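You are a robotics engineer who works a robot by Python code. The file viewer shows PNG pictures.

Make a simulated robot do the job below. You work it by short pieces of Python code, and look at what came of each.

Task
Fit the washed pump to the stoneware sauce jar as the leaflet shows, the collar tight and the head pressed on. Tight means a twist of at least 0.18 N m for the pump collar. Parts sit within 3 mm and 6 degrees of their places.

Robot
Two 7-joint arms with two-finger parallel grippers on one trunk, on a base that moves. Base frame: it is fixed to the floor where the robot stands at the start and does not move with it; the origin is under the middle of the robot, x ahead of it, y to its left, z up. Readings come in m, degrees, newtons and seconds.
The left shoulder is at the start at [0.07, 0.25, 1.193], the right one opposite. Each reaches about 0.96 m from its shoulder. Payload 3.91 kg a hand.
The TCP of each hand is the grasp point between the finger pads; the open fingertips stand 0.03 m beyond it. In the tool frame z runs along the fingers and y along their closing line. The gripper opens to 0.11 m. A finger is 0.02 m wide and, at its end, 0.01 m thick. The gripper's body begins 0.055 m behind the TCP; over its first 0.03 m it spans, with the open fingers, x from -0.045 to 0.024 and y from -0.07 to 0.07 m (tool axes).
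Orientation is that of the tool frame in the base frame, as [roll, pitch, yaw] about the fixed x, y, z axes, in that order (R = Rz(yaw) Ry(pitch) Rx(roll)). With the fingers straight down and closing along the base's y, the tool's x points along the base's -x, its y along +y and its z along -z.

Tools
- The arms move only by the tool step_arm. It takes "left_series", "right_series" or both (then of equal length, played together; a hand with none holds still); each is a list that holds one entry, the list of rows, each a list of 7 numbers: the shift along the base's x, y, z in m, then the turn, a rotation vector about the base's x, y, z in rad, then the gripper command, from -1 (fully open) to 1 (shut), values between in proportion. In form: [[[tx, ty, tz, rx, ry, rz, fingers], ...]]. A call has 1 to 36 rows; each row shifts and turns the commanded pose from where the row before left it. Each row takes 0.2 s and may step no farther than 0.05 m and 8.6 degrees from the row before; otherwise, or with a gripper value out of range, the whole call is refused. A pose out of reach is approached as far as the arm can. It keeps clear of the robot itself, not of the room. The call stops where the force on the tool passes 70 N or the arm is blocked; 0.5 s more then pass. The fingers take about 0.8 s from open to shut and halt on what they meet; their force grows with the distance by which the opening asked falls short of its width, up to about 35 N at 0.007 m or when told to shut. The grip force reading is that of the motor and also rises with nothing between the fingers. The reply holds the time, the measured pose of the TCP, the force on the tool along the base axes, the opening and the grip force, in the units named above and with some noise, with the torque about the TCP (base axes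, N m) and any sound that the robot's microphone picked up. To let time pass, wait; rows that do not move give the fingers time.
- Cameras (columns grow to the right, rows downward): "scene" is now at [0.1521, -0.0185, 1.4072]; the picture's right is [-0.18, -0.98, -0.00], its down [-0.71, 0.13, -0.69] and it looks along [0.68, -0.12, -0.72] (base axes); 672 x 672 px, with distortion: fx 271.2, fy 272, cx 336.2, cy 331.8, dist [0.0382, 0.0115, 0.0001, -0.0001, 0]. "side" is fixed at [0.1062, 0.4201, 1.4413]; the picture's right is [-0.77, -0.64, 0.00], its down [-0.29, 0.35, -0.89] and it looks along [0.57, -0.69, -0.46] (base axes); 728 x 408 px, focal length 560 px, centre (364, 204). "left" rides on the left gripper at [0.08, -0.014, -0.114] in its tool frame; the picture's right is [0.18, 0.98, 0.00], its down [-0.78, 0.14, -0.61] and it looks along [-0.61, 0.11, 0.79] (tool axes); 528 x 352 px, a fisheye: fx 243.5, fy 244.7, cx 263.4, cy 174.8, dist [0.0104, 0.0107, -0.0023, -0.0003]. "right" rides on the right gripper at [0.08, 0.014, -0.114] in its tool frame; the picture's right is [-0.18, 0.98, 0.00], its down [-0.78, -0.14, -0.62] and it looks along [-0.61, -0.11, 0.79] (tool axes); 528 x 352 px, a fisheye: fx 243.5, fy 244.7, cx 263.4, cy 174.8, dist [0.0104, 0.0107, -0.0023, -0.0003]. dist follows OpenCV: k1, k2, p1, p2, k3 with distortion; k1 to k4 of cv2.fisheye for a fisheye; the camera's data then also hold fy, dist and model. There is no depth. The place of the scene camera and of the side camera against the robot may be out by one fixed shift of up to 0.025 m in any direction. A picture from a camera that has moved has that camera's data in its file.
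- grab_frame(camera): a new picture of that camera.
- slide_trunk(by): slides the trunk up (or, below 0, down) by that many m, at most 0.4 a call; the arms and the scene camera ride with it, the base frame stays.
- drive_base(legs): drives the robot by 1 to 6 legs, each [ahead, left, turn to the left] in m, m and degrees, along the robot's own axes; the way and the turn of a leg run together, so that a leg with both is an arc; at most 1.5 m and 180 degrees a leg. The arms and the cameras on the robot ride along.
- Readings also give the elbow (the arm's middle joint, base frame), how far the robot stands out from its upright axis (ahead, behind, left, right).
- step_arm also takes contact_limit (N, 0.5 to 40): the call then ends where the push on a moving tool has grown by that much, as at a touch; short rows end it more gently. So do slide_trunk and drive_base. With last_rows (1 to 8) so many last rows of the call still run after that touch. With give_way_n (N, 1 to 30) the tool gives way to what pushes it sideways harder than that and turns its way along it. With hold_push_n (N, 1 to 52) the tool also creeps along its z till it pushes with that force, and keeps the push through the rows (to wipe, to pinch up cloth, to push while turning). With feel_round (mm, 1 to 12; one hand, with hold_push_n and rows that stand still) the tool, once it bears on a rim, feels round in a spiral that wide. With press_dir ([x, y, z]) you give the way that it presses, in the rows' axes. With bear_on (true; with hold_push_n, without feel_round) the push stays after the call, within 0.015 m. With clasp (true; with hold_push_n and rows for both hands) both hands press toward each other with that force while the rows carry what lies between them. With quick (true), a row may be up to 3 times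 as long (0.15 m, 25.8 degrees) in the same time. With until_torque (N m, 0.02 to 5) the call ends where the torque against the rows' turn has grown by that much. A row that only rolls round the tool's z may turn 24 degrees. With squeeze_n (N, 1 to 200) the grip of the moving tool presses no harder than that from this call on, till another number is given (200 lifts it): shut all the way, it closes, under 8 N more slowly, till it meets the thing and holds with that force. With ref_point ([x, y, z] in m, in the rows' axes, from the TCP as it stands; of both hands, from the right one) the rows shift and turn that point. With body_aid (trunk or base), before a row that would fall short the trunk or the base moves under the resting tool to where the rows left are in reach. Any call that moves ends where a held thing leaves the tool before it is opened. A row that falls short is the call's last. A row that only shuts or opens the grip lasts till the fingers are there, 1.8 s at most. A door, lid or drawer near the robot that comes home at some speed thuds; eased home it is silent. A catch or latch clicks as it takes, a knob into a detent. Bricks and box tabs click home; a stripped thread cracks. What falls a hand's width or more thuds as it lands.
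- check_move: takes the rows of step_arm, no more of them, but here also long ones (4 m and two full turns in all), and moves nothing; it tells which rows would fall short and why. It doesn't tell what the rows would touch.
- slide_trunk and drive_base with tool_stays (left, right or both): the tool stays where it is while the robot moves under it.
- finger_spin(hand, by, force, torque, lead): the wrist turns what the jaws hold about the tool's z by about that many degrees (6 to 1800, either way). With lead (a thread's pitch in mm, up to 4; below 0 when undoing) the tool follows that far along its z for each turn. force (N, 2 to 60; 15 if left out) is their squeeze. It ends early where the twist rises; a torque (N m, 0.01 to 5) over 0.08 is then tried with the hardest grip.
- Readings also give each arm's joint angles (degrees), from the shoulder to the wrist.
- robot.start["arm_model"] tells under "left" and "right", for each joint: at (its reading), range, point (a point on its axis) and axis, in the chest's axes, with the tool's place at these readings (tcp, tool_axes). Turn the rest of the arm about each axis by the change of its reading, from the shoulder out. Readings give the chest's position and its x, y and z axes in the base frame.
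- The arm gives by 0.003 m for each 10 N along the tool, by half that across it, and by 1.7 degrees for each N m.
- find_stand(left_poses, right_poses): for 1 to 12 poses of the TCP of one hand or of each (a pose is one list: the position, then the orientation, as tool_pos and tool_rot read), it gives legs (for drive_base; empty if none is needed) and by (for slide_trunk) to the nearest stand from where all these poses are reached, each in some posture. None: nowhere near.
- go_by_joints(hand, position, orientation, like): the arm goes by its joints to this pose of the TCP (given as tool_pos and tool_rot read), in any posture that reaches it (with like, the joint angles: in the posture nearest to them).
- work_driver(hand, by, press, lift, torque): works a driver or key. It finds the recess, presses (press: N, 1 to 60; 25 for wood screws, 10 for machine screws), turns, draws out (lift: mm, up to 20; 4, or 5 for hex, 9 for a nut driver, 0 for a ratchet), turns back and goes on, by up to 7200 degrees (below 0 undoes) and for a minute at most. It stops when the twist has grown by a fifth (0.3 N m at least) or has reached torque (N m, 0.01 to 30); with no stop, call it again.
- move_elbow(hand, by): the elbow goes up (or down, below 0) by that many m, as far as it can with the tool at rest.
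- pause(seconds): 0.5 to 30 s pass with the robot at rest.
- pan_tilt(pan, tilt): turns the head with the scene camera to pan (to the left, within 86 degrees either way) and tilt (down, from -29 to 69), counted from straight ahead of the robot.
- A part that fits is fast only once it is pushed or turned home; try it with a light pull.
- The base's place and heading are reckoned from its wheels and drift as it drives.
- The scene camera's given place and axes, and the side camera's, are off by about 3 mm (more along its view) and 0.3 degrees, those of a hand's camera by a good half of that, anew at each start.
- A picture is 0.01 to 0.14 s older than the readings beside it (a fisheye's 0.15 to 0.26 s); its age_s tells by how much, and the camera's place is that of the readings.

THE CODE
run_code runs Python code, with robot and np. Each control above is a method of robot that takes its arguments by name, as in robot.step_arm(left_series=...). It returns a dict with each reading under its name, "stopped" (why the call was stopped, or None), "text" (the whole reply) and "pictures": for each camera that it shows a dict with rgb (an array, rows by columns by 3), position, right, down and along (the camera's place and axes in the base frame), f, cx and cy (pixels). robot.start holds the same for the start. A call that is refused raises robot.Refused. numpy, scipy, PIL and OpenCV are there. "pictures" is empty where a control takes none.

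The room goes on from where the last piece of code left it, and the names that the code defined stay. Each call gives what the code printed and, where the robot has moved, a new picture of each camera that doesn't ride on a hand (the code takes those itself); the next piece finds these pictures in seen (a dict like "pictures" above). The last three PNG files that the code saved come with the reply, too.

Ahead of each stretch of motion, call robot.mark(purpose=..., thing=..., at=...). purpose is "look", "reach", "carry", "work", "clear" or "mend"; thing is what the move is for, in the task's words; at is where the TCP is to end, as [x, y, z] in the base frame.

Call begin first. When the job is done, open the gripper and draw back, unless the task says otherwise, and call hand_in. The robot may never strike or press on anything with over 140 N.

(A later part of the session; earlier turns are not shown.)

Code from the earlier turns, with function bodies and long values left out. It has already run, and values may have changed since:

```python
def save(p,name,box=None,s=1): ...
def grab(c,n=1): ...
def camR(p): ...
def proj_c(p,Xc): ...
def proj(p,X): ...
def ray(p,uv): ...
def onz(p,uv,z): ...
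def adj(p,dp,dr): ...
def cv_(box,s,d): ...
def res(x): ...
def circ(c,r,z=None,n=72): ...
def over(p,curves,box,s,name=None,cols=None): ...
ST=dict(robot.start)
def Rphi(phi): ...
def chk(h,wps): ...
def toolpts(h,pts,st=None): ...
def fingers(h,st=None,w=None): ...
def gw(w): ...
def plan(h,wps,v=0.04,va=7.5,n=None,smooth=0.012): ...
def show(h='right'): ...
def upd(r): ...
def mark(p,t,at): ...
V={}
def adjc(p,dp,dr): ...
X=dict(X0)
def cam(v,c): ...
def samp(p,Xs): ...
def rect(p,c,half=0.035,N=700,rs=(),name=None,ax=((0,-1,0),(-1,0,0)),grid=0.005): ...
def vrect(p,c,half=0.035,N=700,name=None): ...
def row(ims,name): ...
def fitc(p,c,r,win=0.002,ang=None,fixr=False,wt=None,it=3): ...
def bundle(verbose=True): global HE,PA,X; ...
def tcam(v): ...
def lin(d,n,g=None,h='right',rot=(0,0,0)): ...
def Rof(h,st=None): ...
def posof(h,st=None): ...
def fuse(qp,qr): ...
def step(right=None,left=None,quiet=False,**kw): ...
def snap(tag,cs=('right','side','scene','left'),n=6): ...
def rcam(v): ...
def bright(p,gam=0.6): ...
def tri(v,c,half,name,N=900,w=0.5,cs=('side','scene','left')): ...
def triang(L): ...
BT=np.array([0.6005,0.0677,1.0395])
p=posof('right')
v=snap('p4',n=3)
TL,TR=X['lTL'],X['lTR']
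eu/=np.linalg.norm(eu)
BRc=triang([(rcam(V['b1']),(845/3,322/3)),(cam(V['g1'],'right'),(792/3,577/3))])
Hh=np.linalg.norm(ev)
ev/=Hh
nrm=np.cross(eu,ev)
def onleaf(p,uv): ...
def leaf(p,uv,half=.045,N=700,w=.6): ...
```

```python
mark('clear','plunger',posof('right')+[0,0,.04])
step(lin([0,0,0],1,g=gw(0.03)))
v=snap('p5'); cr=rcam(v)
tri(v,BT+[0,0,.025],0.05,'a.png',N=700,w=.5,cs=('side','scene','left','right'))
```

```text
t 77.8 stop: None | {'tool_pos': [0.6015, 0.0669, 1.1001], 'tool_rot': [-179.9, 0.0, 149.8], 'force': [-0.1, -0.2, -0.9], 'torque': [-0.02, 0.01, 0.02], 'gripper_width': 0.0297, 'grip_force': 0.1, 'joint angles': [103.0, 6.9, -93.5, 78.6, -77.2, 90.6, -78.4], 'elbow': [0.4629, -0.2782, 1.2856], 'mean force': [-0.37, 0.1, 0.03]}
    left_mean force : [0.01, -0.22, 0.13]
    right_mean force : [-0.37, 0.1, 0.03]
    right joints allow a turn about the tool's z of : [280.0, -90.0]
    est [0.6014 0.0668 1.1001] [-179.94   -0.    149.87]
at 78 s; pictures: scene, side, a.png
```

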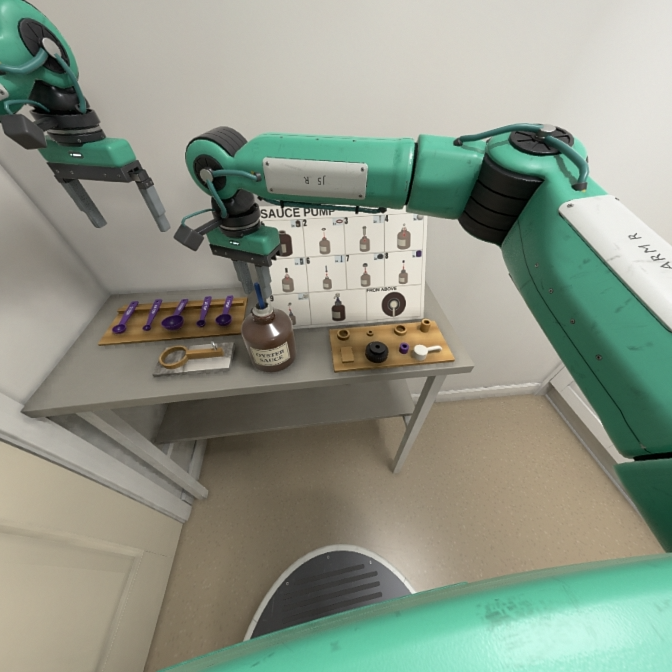

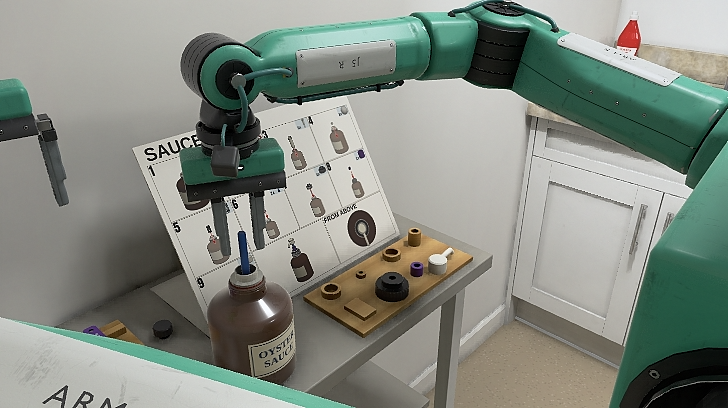

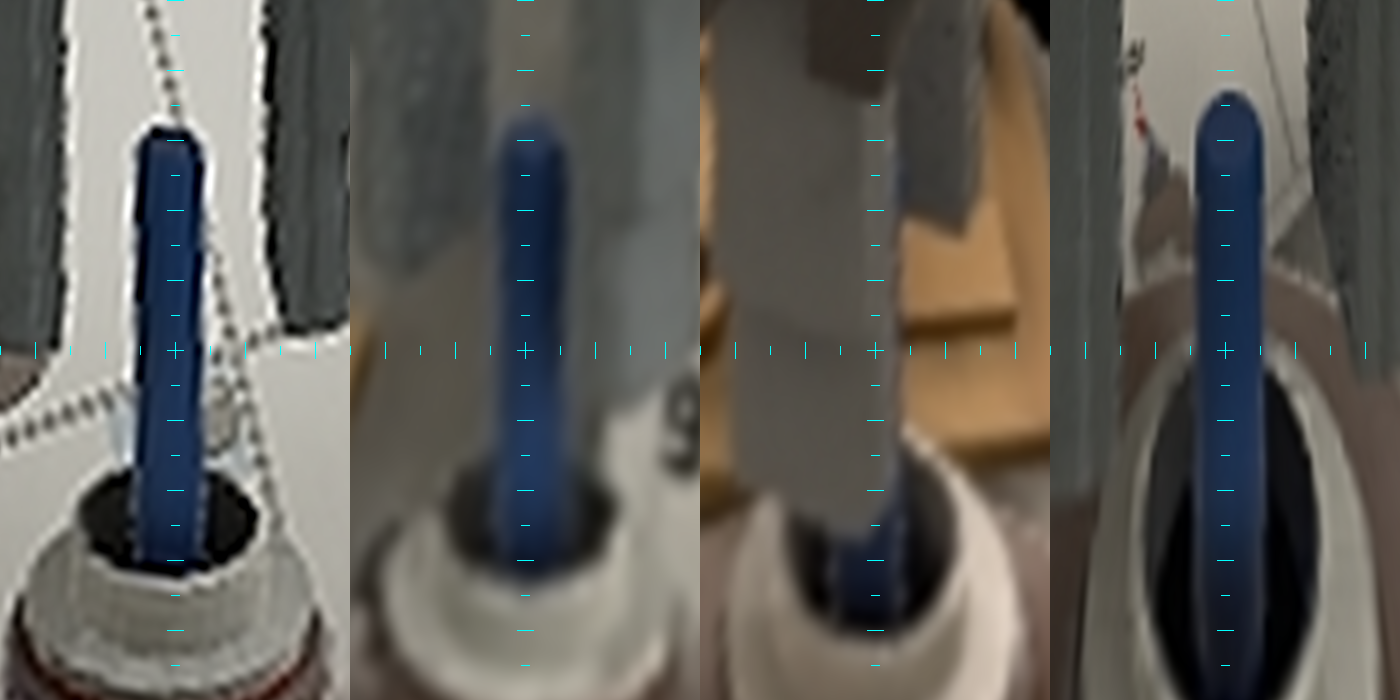

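```python
co=np.array([0.5515,-0.1777,0.918]); p=posof('right')
mark('reach','pump collar',(co[0],co[1],0.925))
rows=plan('right',[(p+[0,0,0.045],150,gw(0.05)),((0.585,-0.04,1.135),165),((co[0],co[1]+0.005,1.03),187,gw(0.074)),((co[0],co[1],0.96),190)])
step(rows)
v=snap('c1'); cr=rcam(v)
print(fitc(cr,co,.0056,win=.002,wt=(1,1,1)),fitc(cr,co,.0169,win=.002))
row([rect(cr,co,rs=(.0056,.017)),rect(cr,co-[0,0,.011],rs=(.0275,))],'a.png')
tri(v,BT+[0,0,.025],0.05,'b.png',N=700,w=.5)
```

```text
t 81.6 stop: None | {'tool_pos': [0.5508, -0.1761, 0.9611], 'tool_rot': [179.6, -0.2, -169.6], 'force': [0.0, -0.3, -0.1], 'torque': [0.01, -0.01, -0.02], 'gripper_width': 0.0747, 'grip_force': 0.1, 'joint angles': [90.9, 42.3, -97.6, 108.1, -91.5, 82.7, -124.6], 'elbow': [0.3765, -0.5033, 1.1977], 'mean force': [-0.37, 0.1, 0.03]}
    right joints allow a turn about the tool's z of : [290.0, -40.0]
    est [ 0.5511 -0.1769  0.9606] [ 179.9    -0.05 -169.9 ]
(array([ 0.5506, -0.1785,  0.918 ]), 0.00554, 0.102, 90) (array([ 0.5502, -0.1784,  0.918 ]), 0.01791, 0.106, 77)
at 82 s; pictures: scene, side, a.png, b.png
```

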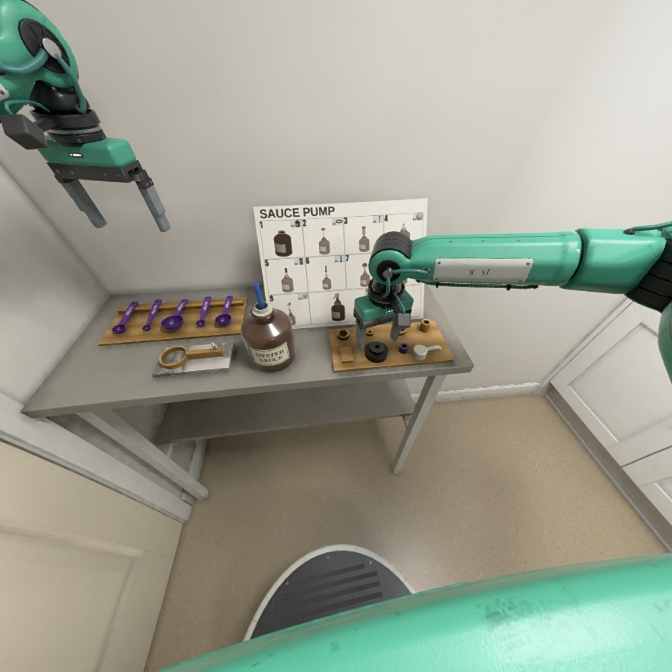

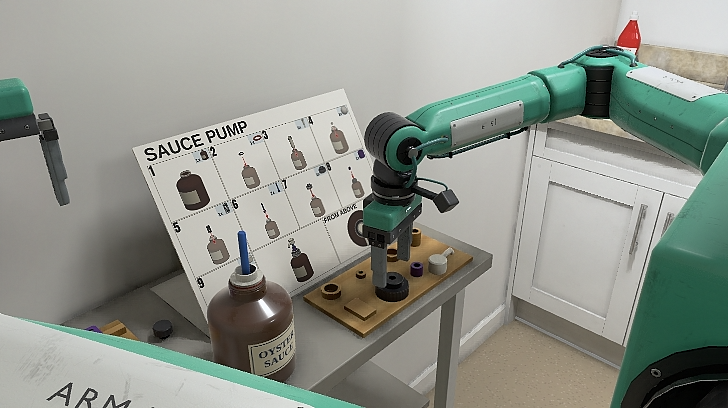

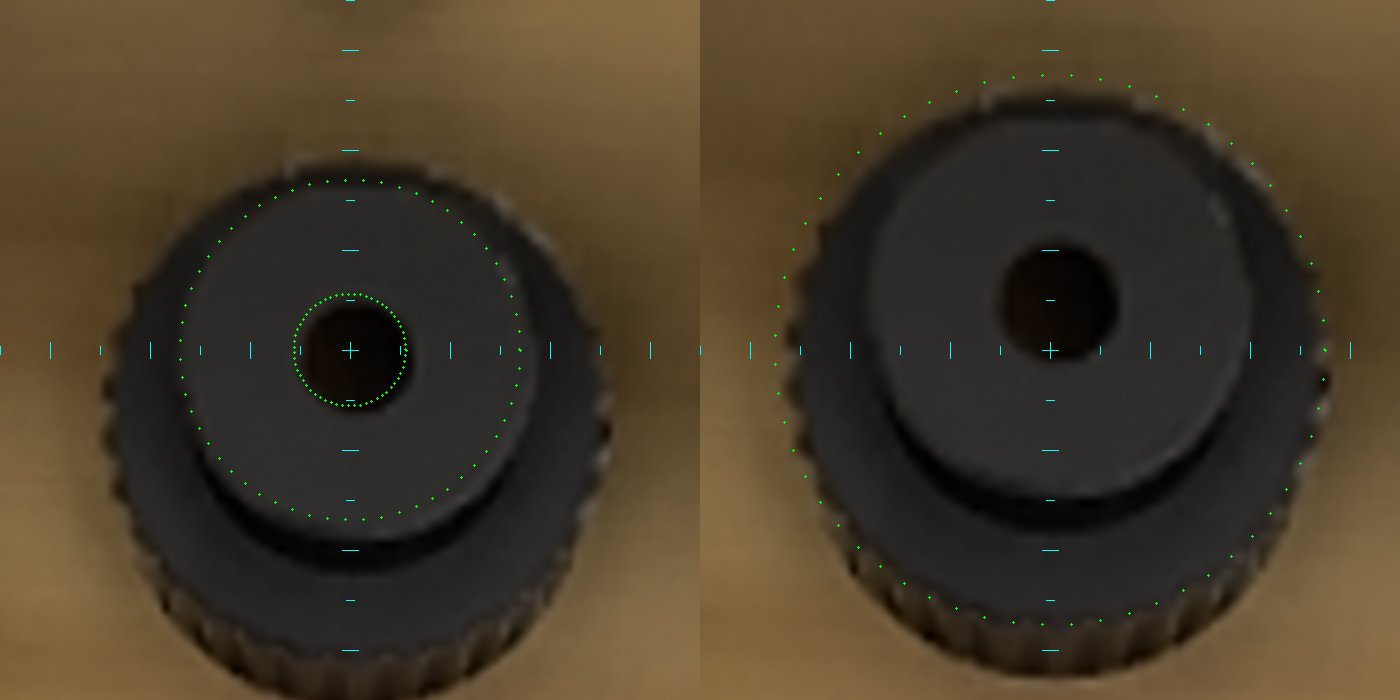

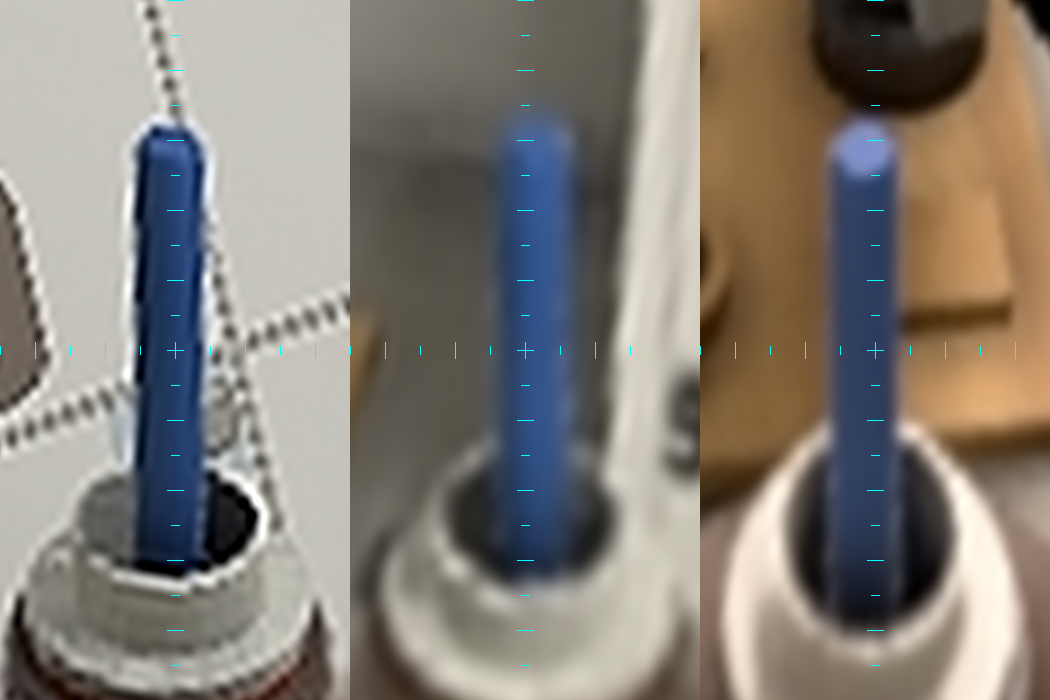

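```python
step(plan('right',[((0.5508,-0.1783,0.9245),190)],v=0.016))
v=snap('c2',('right','side','scene')); cr=rcam(v)
print(fitc(cr,co,.0056,win=.002,wt=(1,1,1)),fitc(tcam(v),[0,0,.0065],.0056,win=.002,wt=(1,1,1)))
tri(v,co,0.05,'b.png',N=550,w=1,cs=('side','scene','right'))
```

```text
t 82.8 stop: None | {'tool_pos': [0.5512, -0.1768, 0.9242], 'tool_rot': [-179.9, 0.0, -170.0], 'force': [-0.5, 0.3, 0.1], 'torque': [0.02, -0.01, -0.02], 'gripper_width': 0.0747, 'grip_force': 0.0, 'joint angles': [87.8, 41.9, -99.3, 107.6, -95.1, 80.2, -123.7], 'elbow': [0.3782, -0.5058, 1.1803], 'mean force': [-0.37, 0.1, 0.03]}
    right joints allow a turn about the tool's z of : [300.0, -40.0]
    est [ 0.5509 -0.1778  0.9244] [-179.98    0.   -170.  ]
(array([ 0.5507, -0.1781,  0.918 ]), 0.00563, 0.099, 90) (array([ 0.0002, -0.0003,  0.0065]), 0.00563, 0.098, 90)
at 83 s; pictures: scene, side, b.png
```

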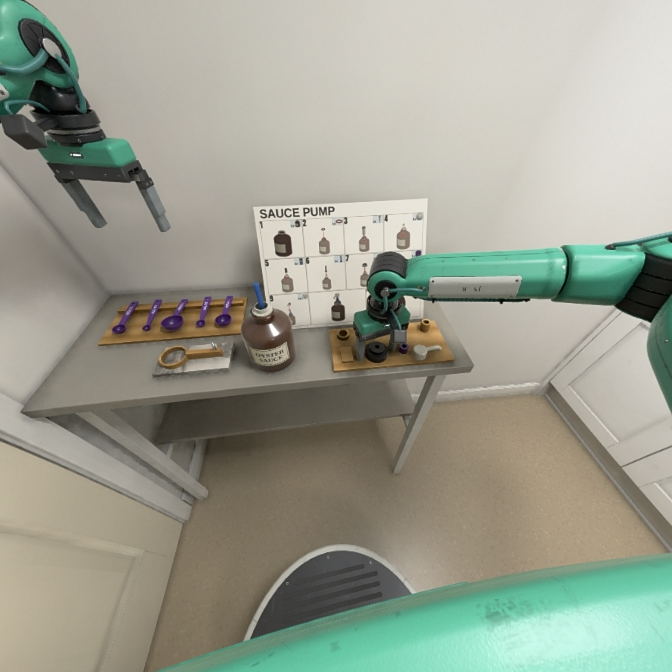

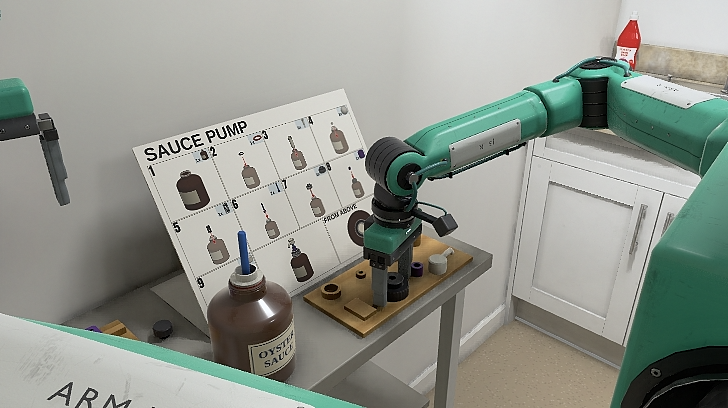

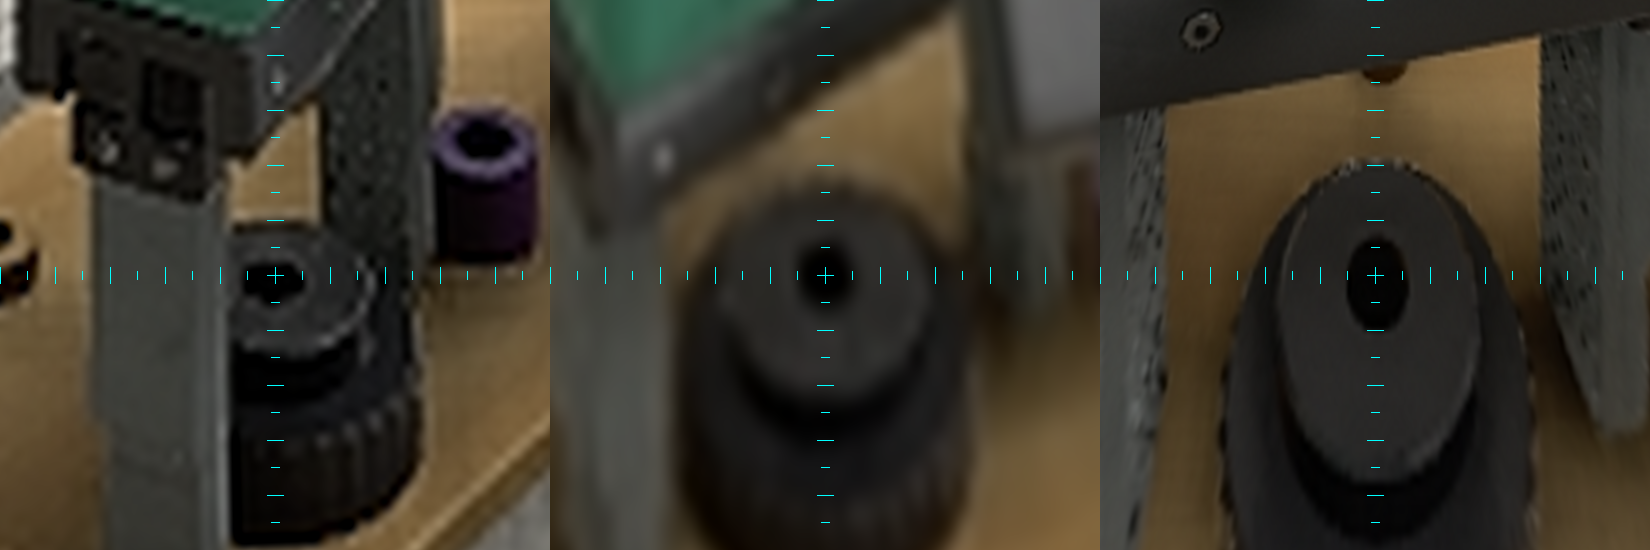

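```python
step(lin([0,0,0],1,g=1),squeeze_n=18)
v=snap('c3',('right',),3); print(fitc(tcam(v),[0,0,.0065],.0056,win=.002,wt=(1,1,1)))
assert 0.05<ST['right_gripper_width']<0.057
p=posof('right'); S0=np.array([0.6010,0.0672,1.093])
mark('carry','pump collar',(S0[0],S0[1],1.056))
rows=plan('right',[(p+[0,0,0.05],190),((0.585,-0.03,1.15),215),((S0[0],S0[1]-0.01,1.16),225),((S0[0],S0[1],1.137),225)],v=0.037)
print(robot.check_move(right_series=[rows+[[0,0,-0.085,0,0,0,1]]+[[0,0,0,0,0,-np.radians(30),1]]*11])['text'])
step(rows)
v=snap('c4'); cr=rcam(v)
print(fitc(tcam(v),[0,0,.0065],.0056,win=.002,wt=(1,1,1)))
tri(v,S0+[0,0,.005],0.05,'a.png',N=700,w=.8)
over(cr,[circ(S0,.054,.985),circ(S0,.024,1.015)],(150,0,380,200),4,'b.png')
```

```text
t 84.3 stop: None | {'tool_pos': [0.5512, -0.1767, 0.9245], 'tool_rot': [-179.9, 0.1, -170.0], 'force': [0.6, 0.1, 0.3], 'torque': [0.0, 0.0, -0.03], 'gripper_width': 0.0535, 'grip_force': 17.3, 'joint angles': [87.8, 41.9, -99.2, 107.6, -95.2, 80.3, -123.7], 'elbow': [0.3782, -0.5058, 1.1803], 'mean force': [0.0, -0.27, -0.23]}
    left_mean force : [-0.02, -0.18, -0.11]
    right_mean force : [0.0, -0.27, -0.23]
    right joints allow a turn about the tool's z of : [300.0, -40.0]
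    est [ 0.551  -0.1775  0.9244] [-179.96    0.02 -170.  ]
(array([-0.0007, -0.0002,  0.0065]), 0.00569, 0.099, 90)
every row is in reach
t 88.0 stop: None | {'tool_pos': [0.6033, 0.0664, 1.1351], 'tool_rot': [180.0, 0.0, -135.0], 'force': [0.2, 0.1, 0.5], 'torque': [-0.01, -0.01, -0.01], 'gripper_width': 0.0535, 'grip_force': 17.5, 'joint angles': [102.4, 6.7, -87.5, 77.1, -78.9, 96.5, -153.7], 'elbow': [0.4617, -0.2773, 1.2833], 'mean force': [0.0, -0.27, -0.23]}
    right joints allow a turn about the tool's z of : [350.0, -10.0]
    est [0.6021 0.0668 1.1361] [-180.    0. -135.]
(array([0.0008, 0.0011, 0.0065]), 0.00509, 0.42, 84)
at 88 s; pictures: scene, side, a.png, b.png
```

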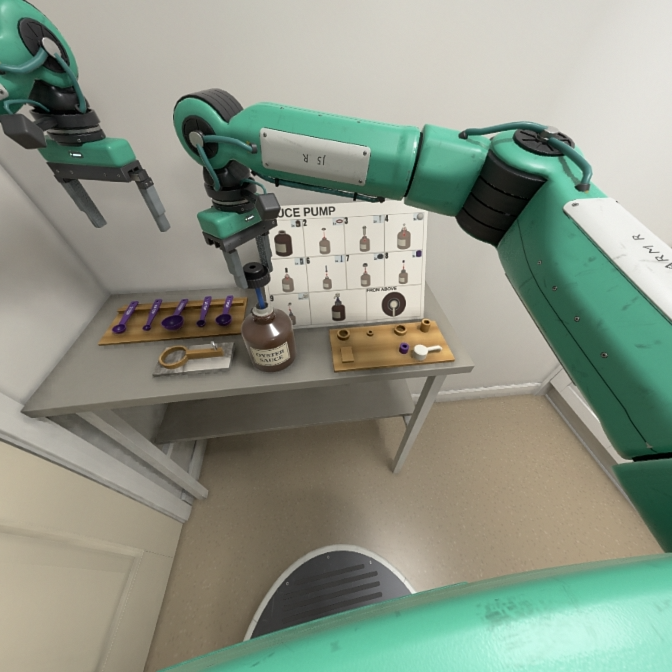

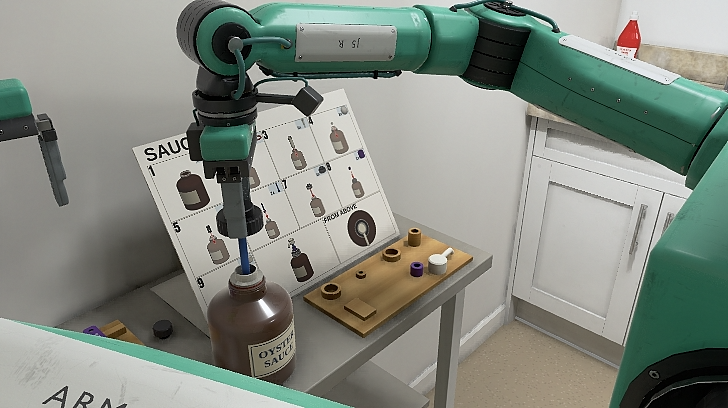

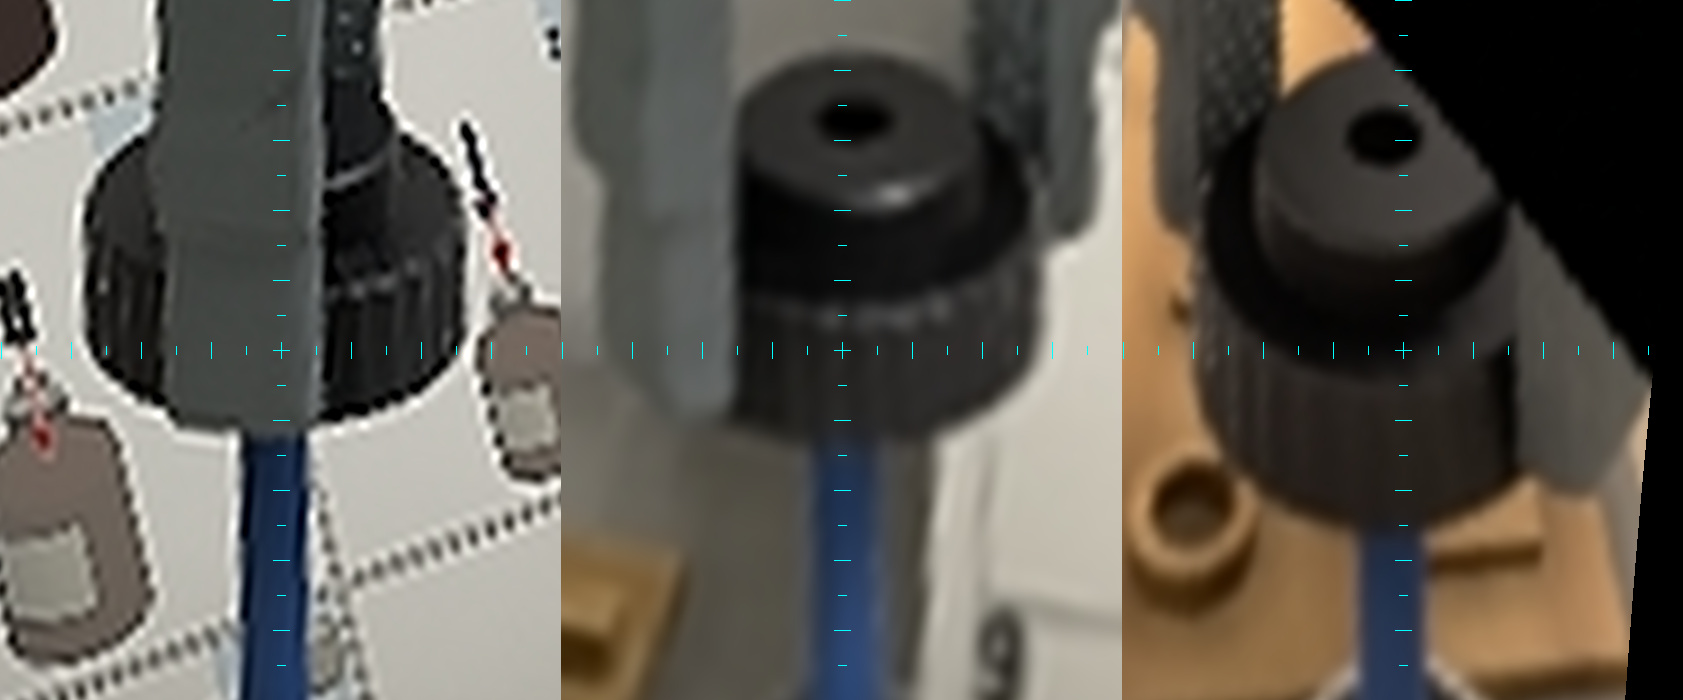

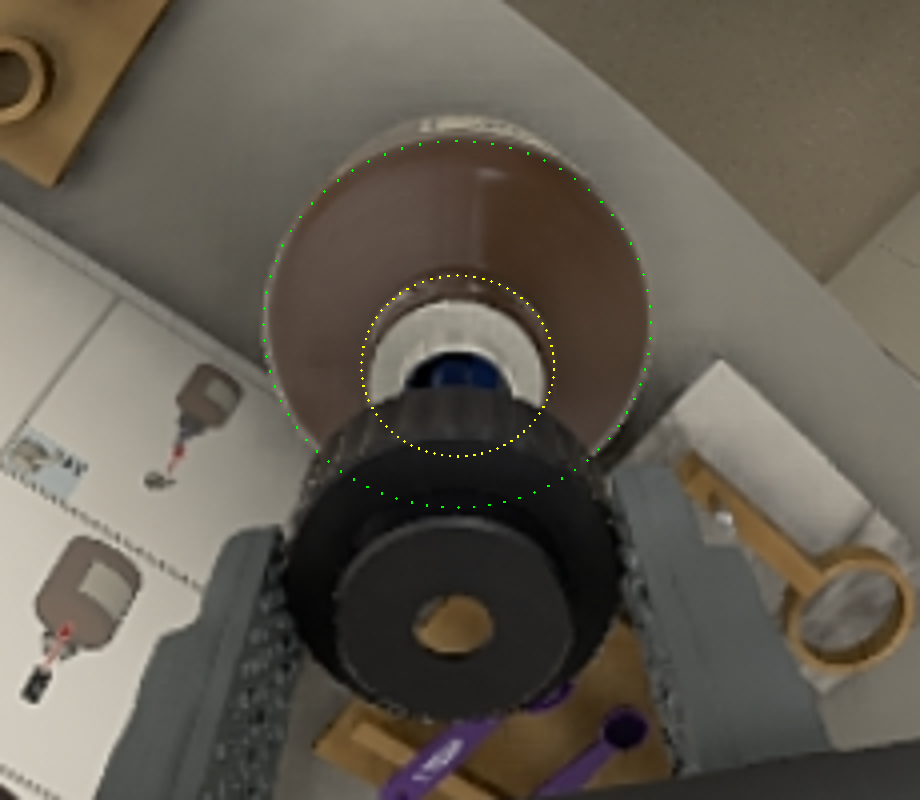

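```python
p=posof('right')
step(plan('right',[(p+[-0.0009,0.0007,-0.028],)],v=0.012))
v=snap('c5'); cr=rcam(v)
tri(v,S0+[0,0,-.02],0.05,'a.png',N=700,w=.8)
```

```text
t 89.3 stop: None | {'tool_pos': [0.5992, 0.0655, 1.1073], 'tool_rot': [180.0, -0.1, -135.0], 'force': [0.3, 0.5, 0.3], 'torque': [0.0, 0.01, 0.01], 'gripper_width': 0.0535, 'grip_force': 16.7, 'joint angles': [100.8, 7.1, -89.2, 78.9, -80.1, 94.1, -152.9], 'elbow': [0.464, -0.2787, 1.2723], 'mean force': [0.0, -0.27, -0.23]}
    right joints allow a turn about the tool's z of : [350.0, -10.0]
    est [0.6005 0.0668 1.1078] [-180.     -0.02 -135.  ]
at 89 s; pictures: scene, side, a.png
```

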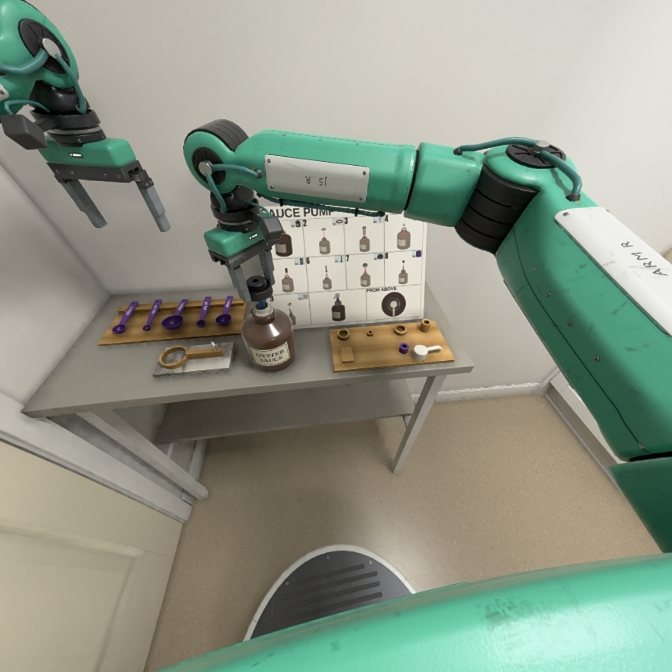

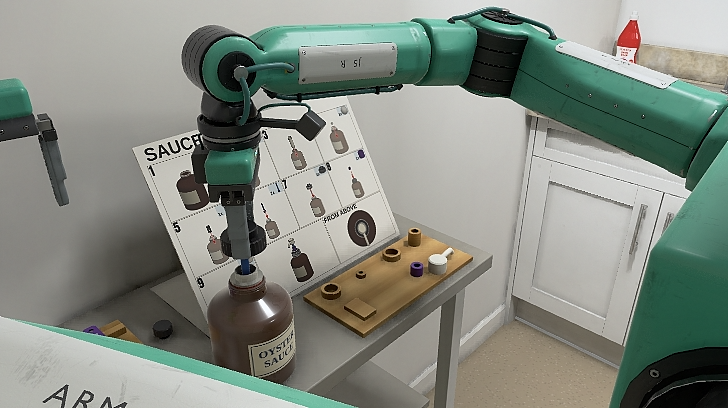

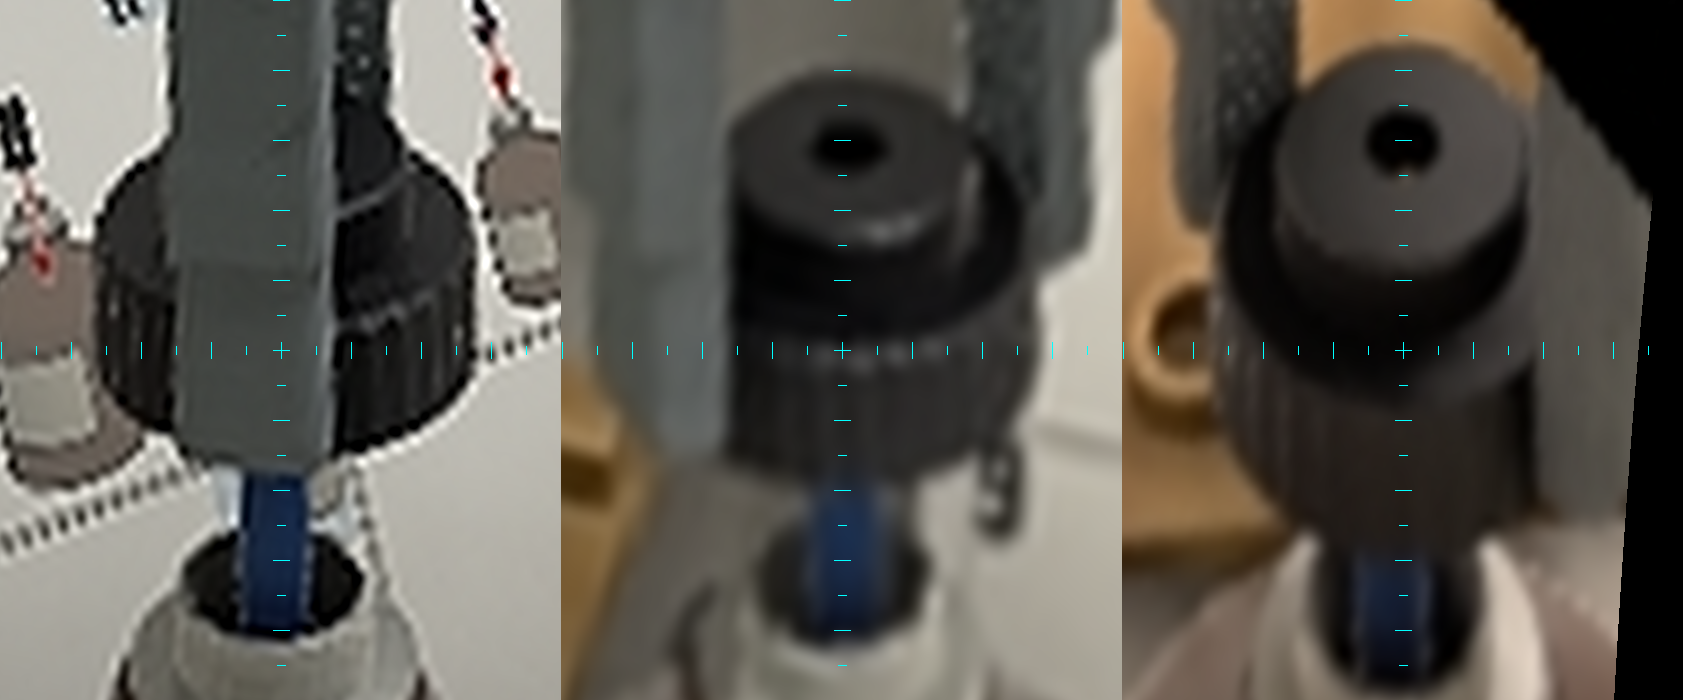

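```python
step(lin([0.0015,0.0005,-0.003],1))
v=snap('c6'); cr=rcam(v)
tri(v,S0+[0,0,-.02],0.05,'a.png',N=700,w=.8)
rect(bright(tcam(v)),[0,0,.0065],half=.02,N=500,name='b.png')
```

```text
t 89.8 stop: None | {'tool_pos': [0.6011, 0.0668, 1.1037], 'tool_rot': [180.0, -0.1, -135.0], 'force': [-0.3, 0.6, 0.3], 'torque': [0.03, 0.0, 0.01], 'gripper_width': 0.0535, 'grip_force': 16.9, 'joint angles': [100.5, 7.0, -89.4, 78.6, -80.3, 93.9, -153.1], 'elbow': [0.4651, -0.2785, 1.269], 'mean force': [0.0, -0.27, -0.23]}
    right joints allow a turn about the tool's z of : [350.0, -10.0]
    est [0.6018 0.0672 1.1045] [-180.     -0.03 -135.  ]
at 90 s; pictures: scene, side, a.png, b.png
```

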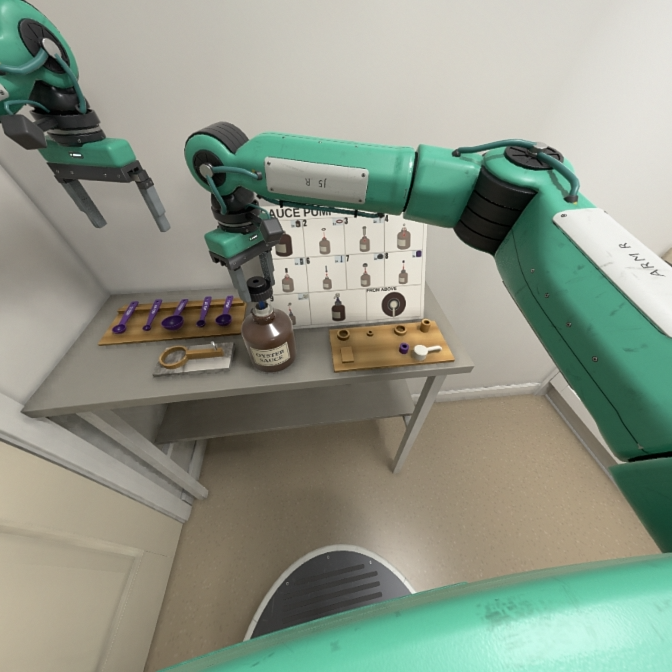

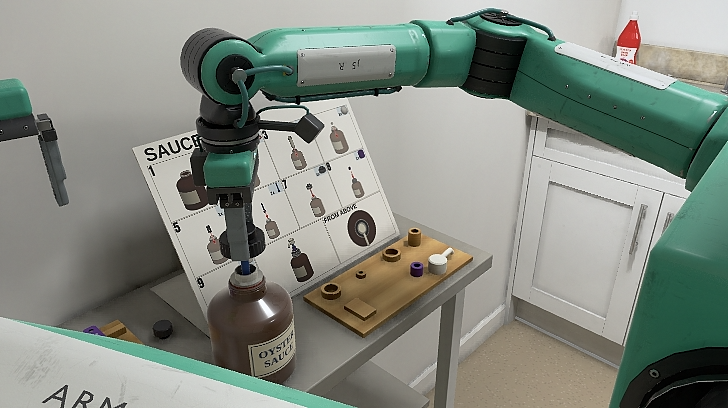

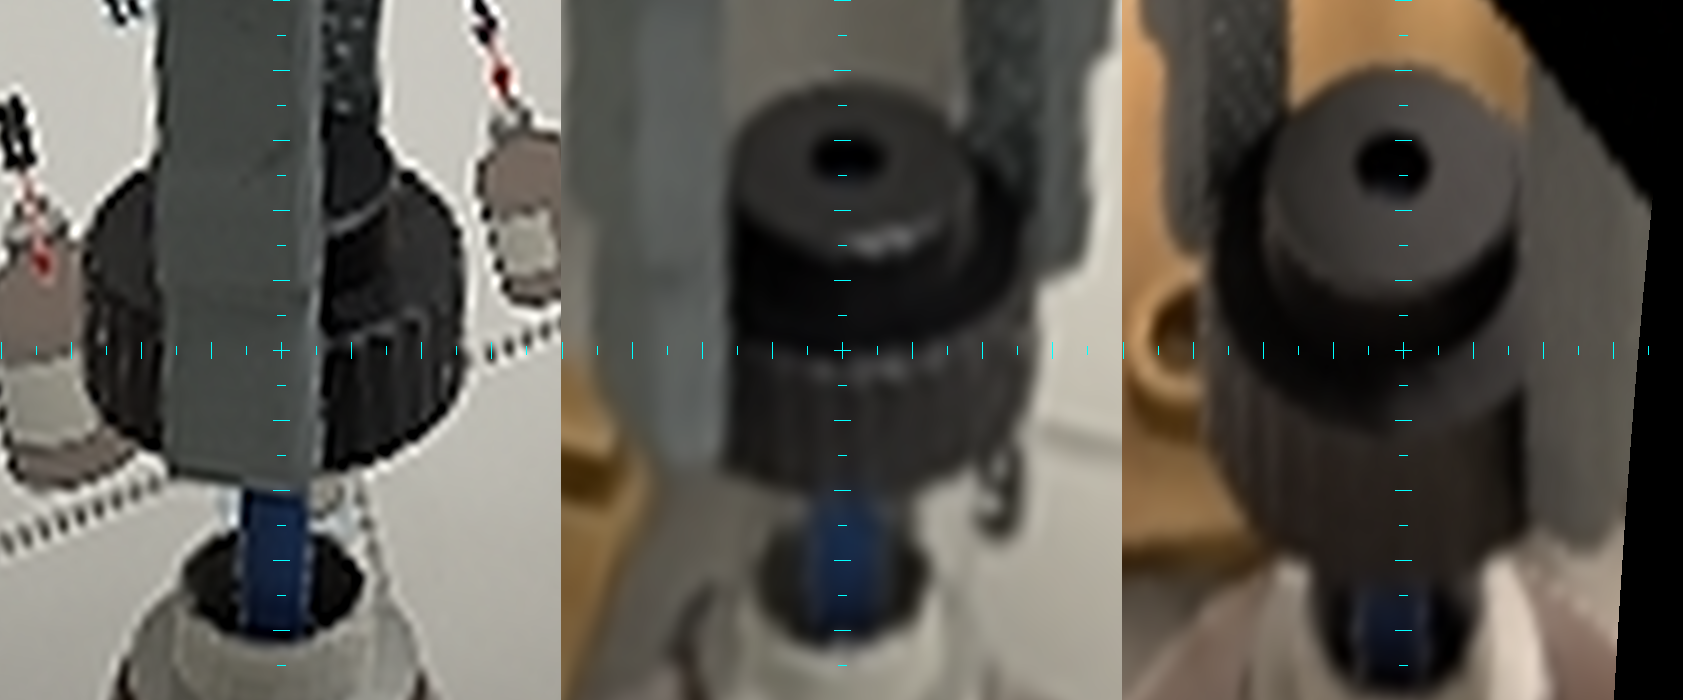

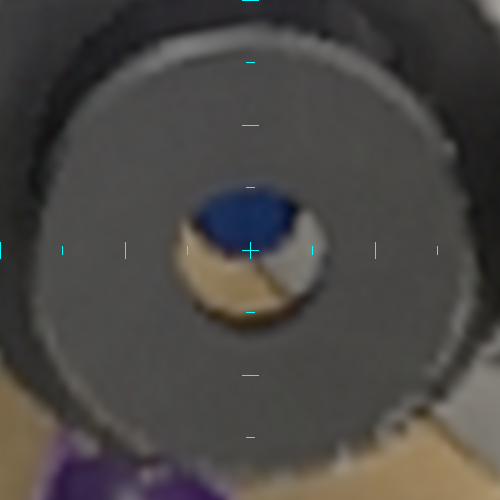

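```python
step(lin([0,0,-0.008],3)+lin([0,0,-0.03],6)+lin([0,0,-0.0195],13),contact_limit=3)
v=snap('c7'); cr=rcam(v)
tri(v,S0+[0,0,-.05],0.06,'a.png',N=800,w=.66)
over(bright(tcam(v)),[circ((-.0007,-.0002,.0065),.017)],(150,20,380,220),4,'b.png')
```

```text
t 93.9 stop: stopped in row 18 (right hand): the force on the tool changed by as much as was asked; the commanded pose now lies on the row's line, as far along as the tool got | {'tool_pos': [0.5998, 0.0685, 1.0554], 'tool_rot': [-179.9, 0.0, -135.0], 'force': [-2.1, -0.2, 0.1], 'torque': [-0.05, -0.07, 0.01], 'gripper_width': 0.0535, 'grip_force': 17.2, 'joint angles': [96.9, 7.3, -91.6, 80.2, -83.4, 90.5, -152.2], 'elbow': [0.465, -0.28, 1.2429], 'mean force': [0.0, -0.27, -0.23]}
    right joints allow a turn about the tool's z of : [330.0, -10.0]
    stopped in row 18 (right hand) : the force on the tool changed by as much as was asked; the commanded pose now lies on the row's line, as far along as the tool got
    est [0.5998 0.0685 1.0554] [-179.96   -0.02 -135.  ]
at 94 s; pictures: scene, side, a.png, b.png
```

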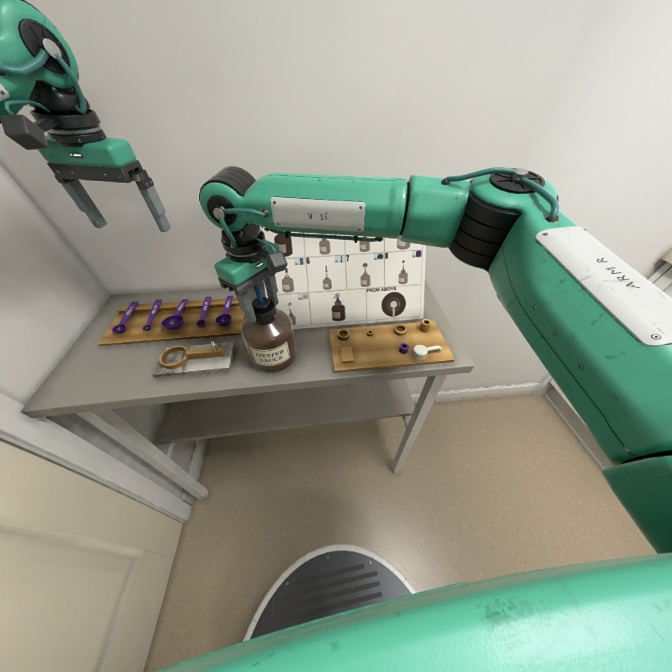

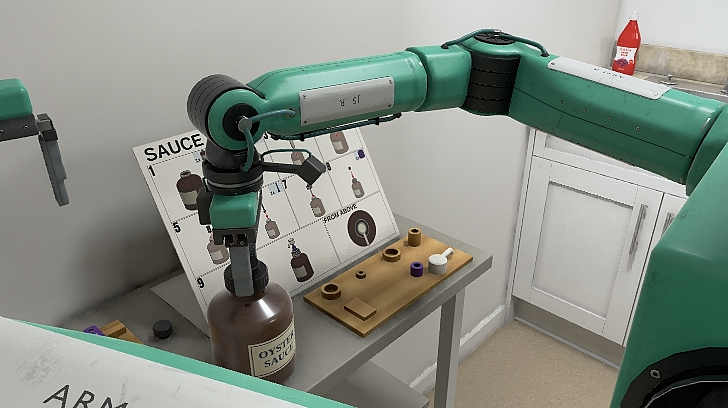

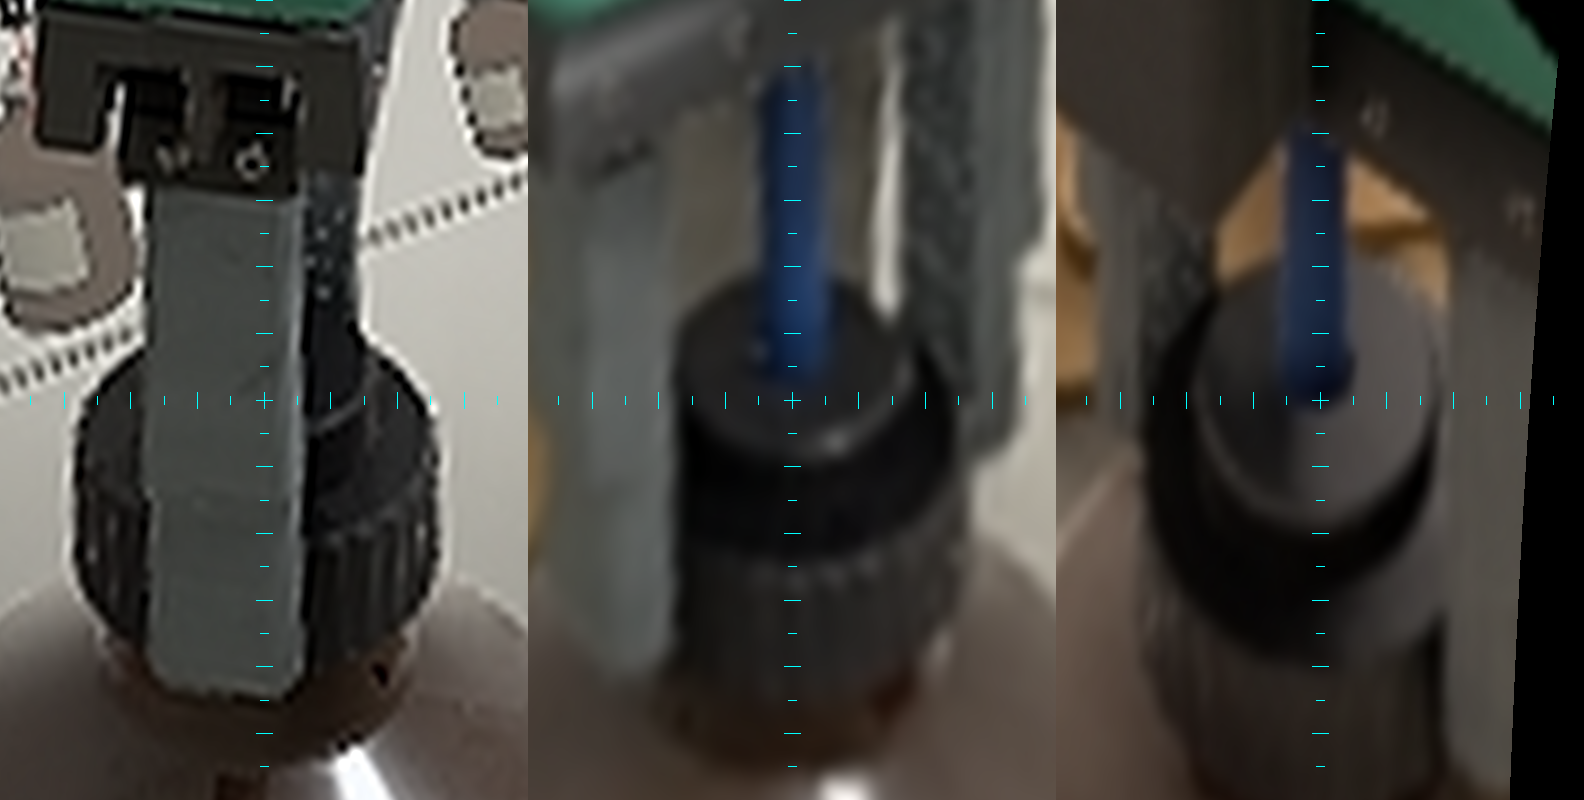

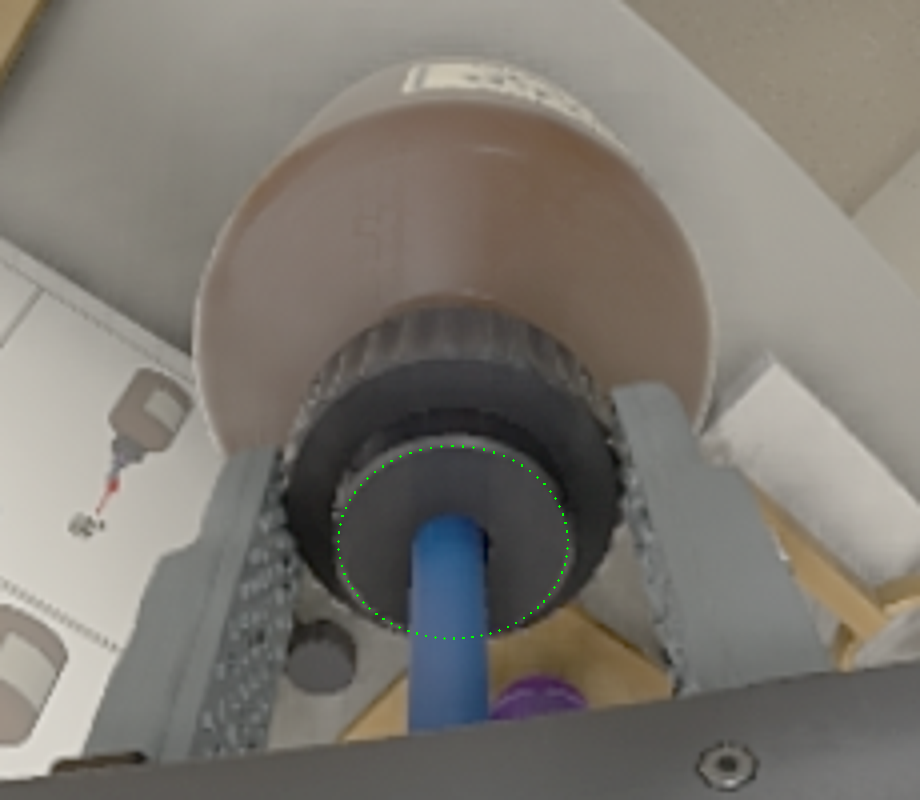

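```python
def phi_now():
    x=Rof('right')[:,0]; return np.degrees(np.arctan2(x[1],x[0]))
def turn(degs,dz_per_turn=0.0,off=(-0.0005,0,0),**kw):
    rows=[[0,0,-dz_per_turn*d/360,0,0,-float(np.radians(d)),1.0] for d in degs]
    rp=[float(x) for x in Rof('right')@np.array(off)]
    r=step(rows,ref_point=rp,**kw); print('    phi',phi_now()); return r
mark('work','pump collar',(S0[0],S0[1],1.049))
turn([10,20,20,20,20,20,10],0.003,hold_push_n=4,until_torque=0.15)
v=snap('c8',n=3)
tri(v,S0+[0,0,-.05],0.06,'a.png',N=700,w=.66)
def jarcmp(v,name='b.png'): row([over(V['c1']['side'],[],(200,255,310,390),5),over(v['side'],[],(200,255,310,390),5)],name)
jarcmp(v)
```

```text
t 95.8 stop: None | {'tool_pos': [0.6004, 0.0698, 1.0549], 'tool_rot': [-179.8, 0.2, 105.4], 'force': [-4.1, -0.9, 3.8], 'torque': [0.02, 0.0, 0.04], 'gripper_width': 0.0535, 'grip_force': 17.7, 'joint angles': [99.1, 6.8, -94.9, 79.7, -80.6, 88.0, -33.1], 'elbow': [0.4623, -0.278, 1.2575], 'mean force': [0.0, -0.27, -0.23]}
    right joints allow a turn about the tool's z of : [210.0, -130.0]
    est [0.6004 0.0698 1.0549] [-179.89    0.08  105.18]
    phi 105.18162629043131
at 96 s; pictures: scene, side, a.png, b.png
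```

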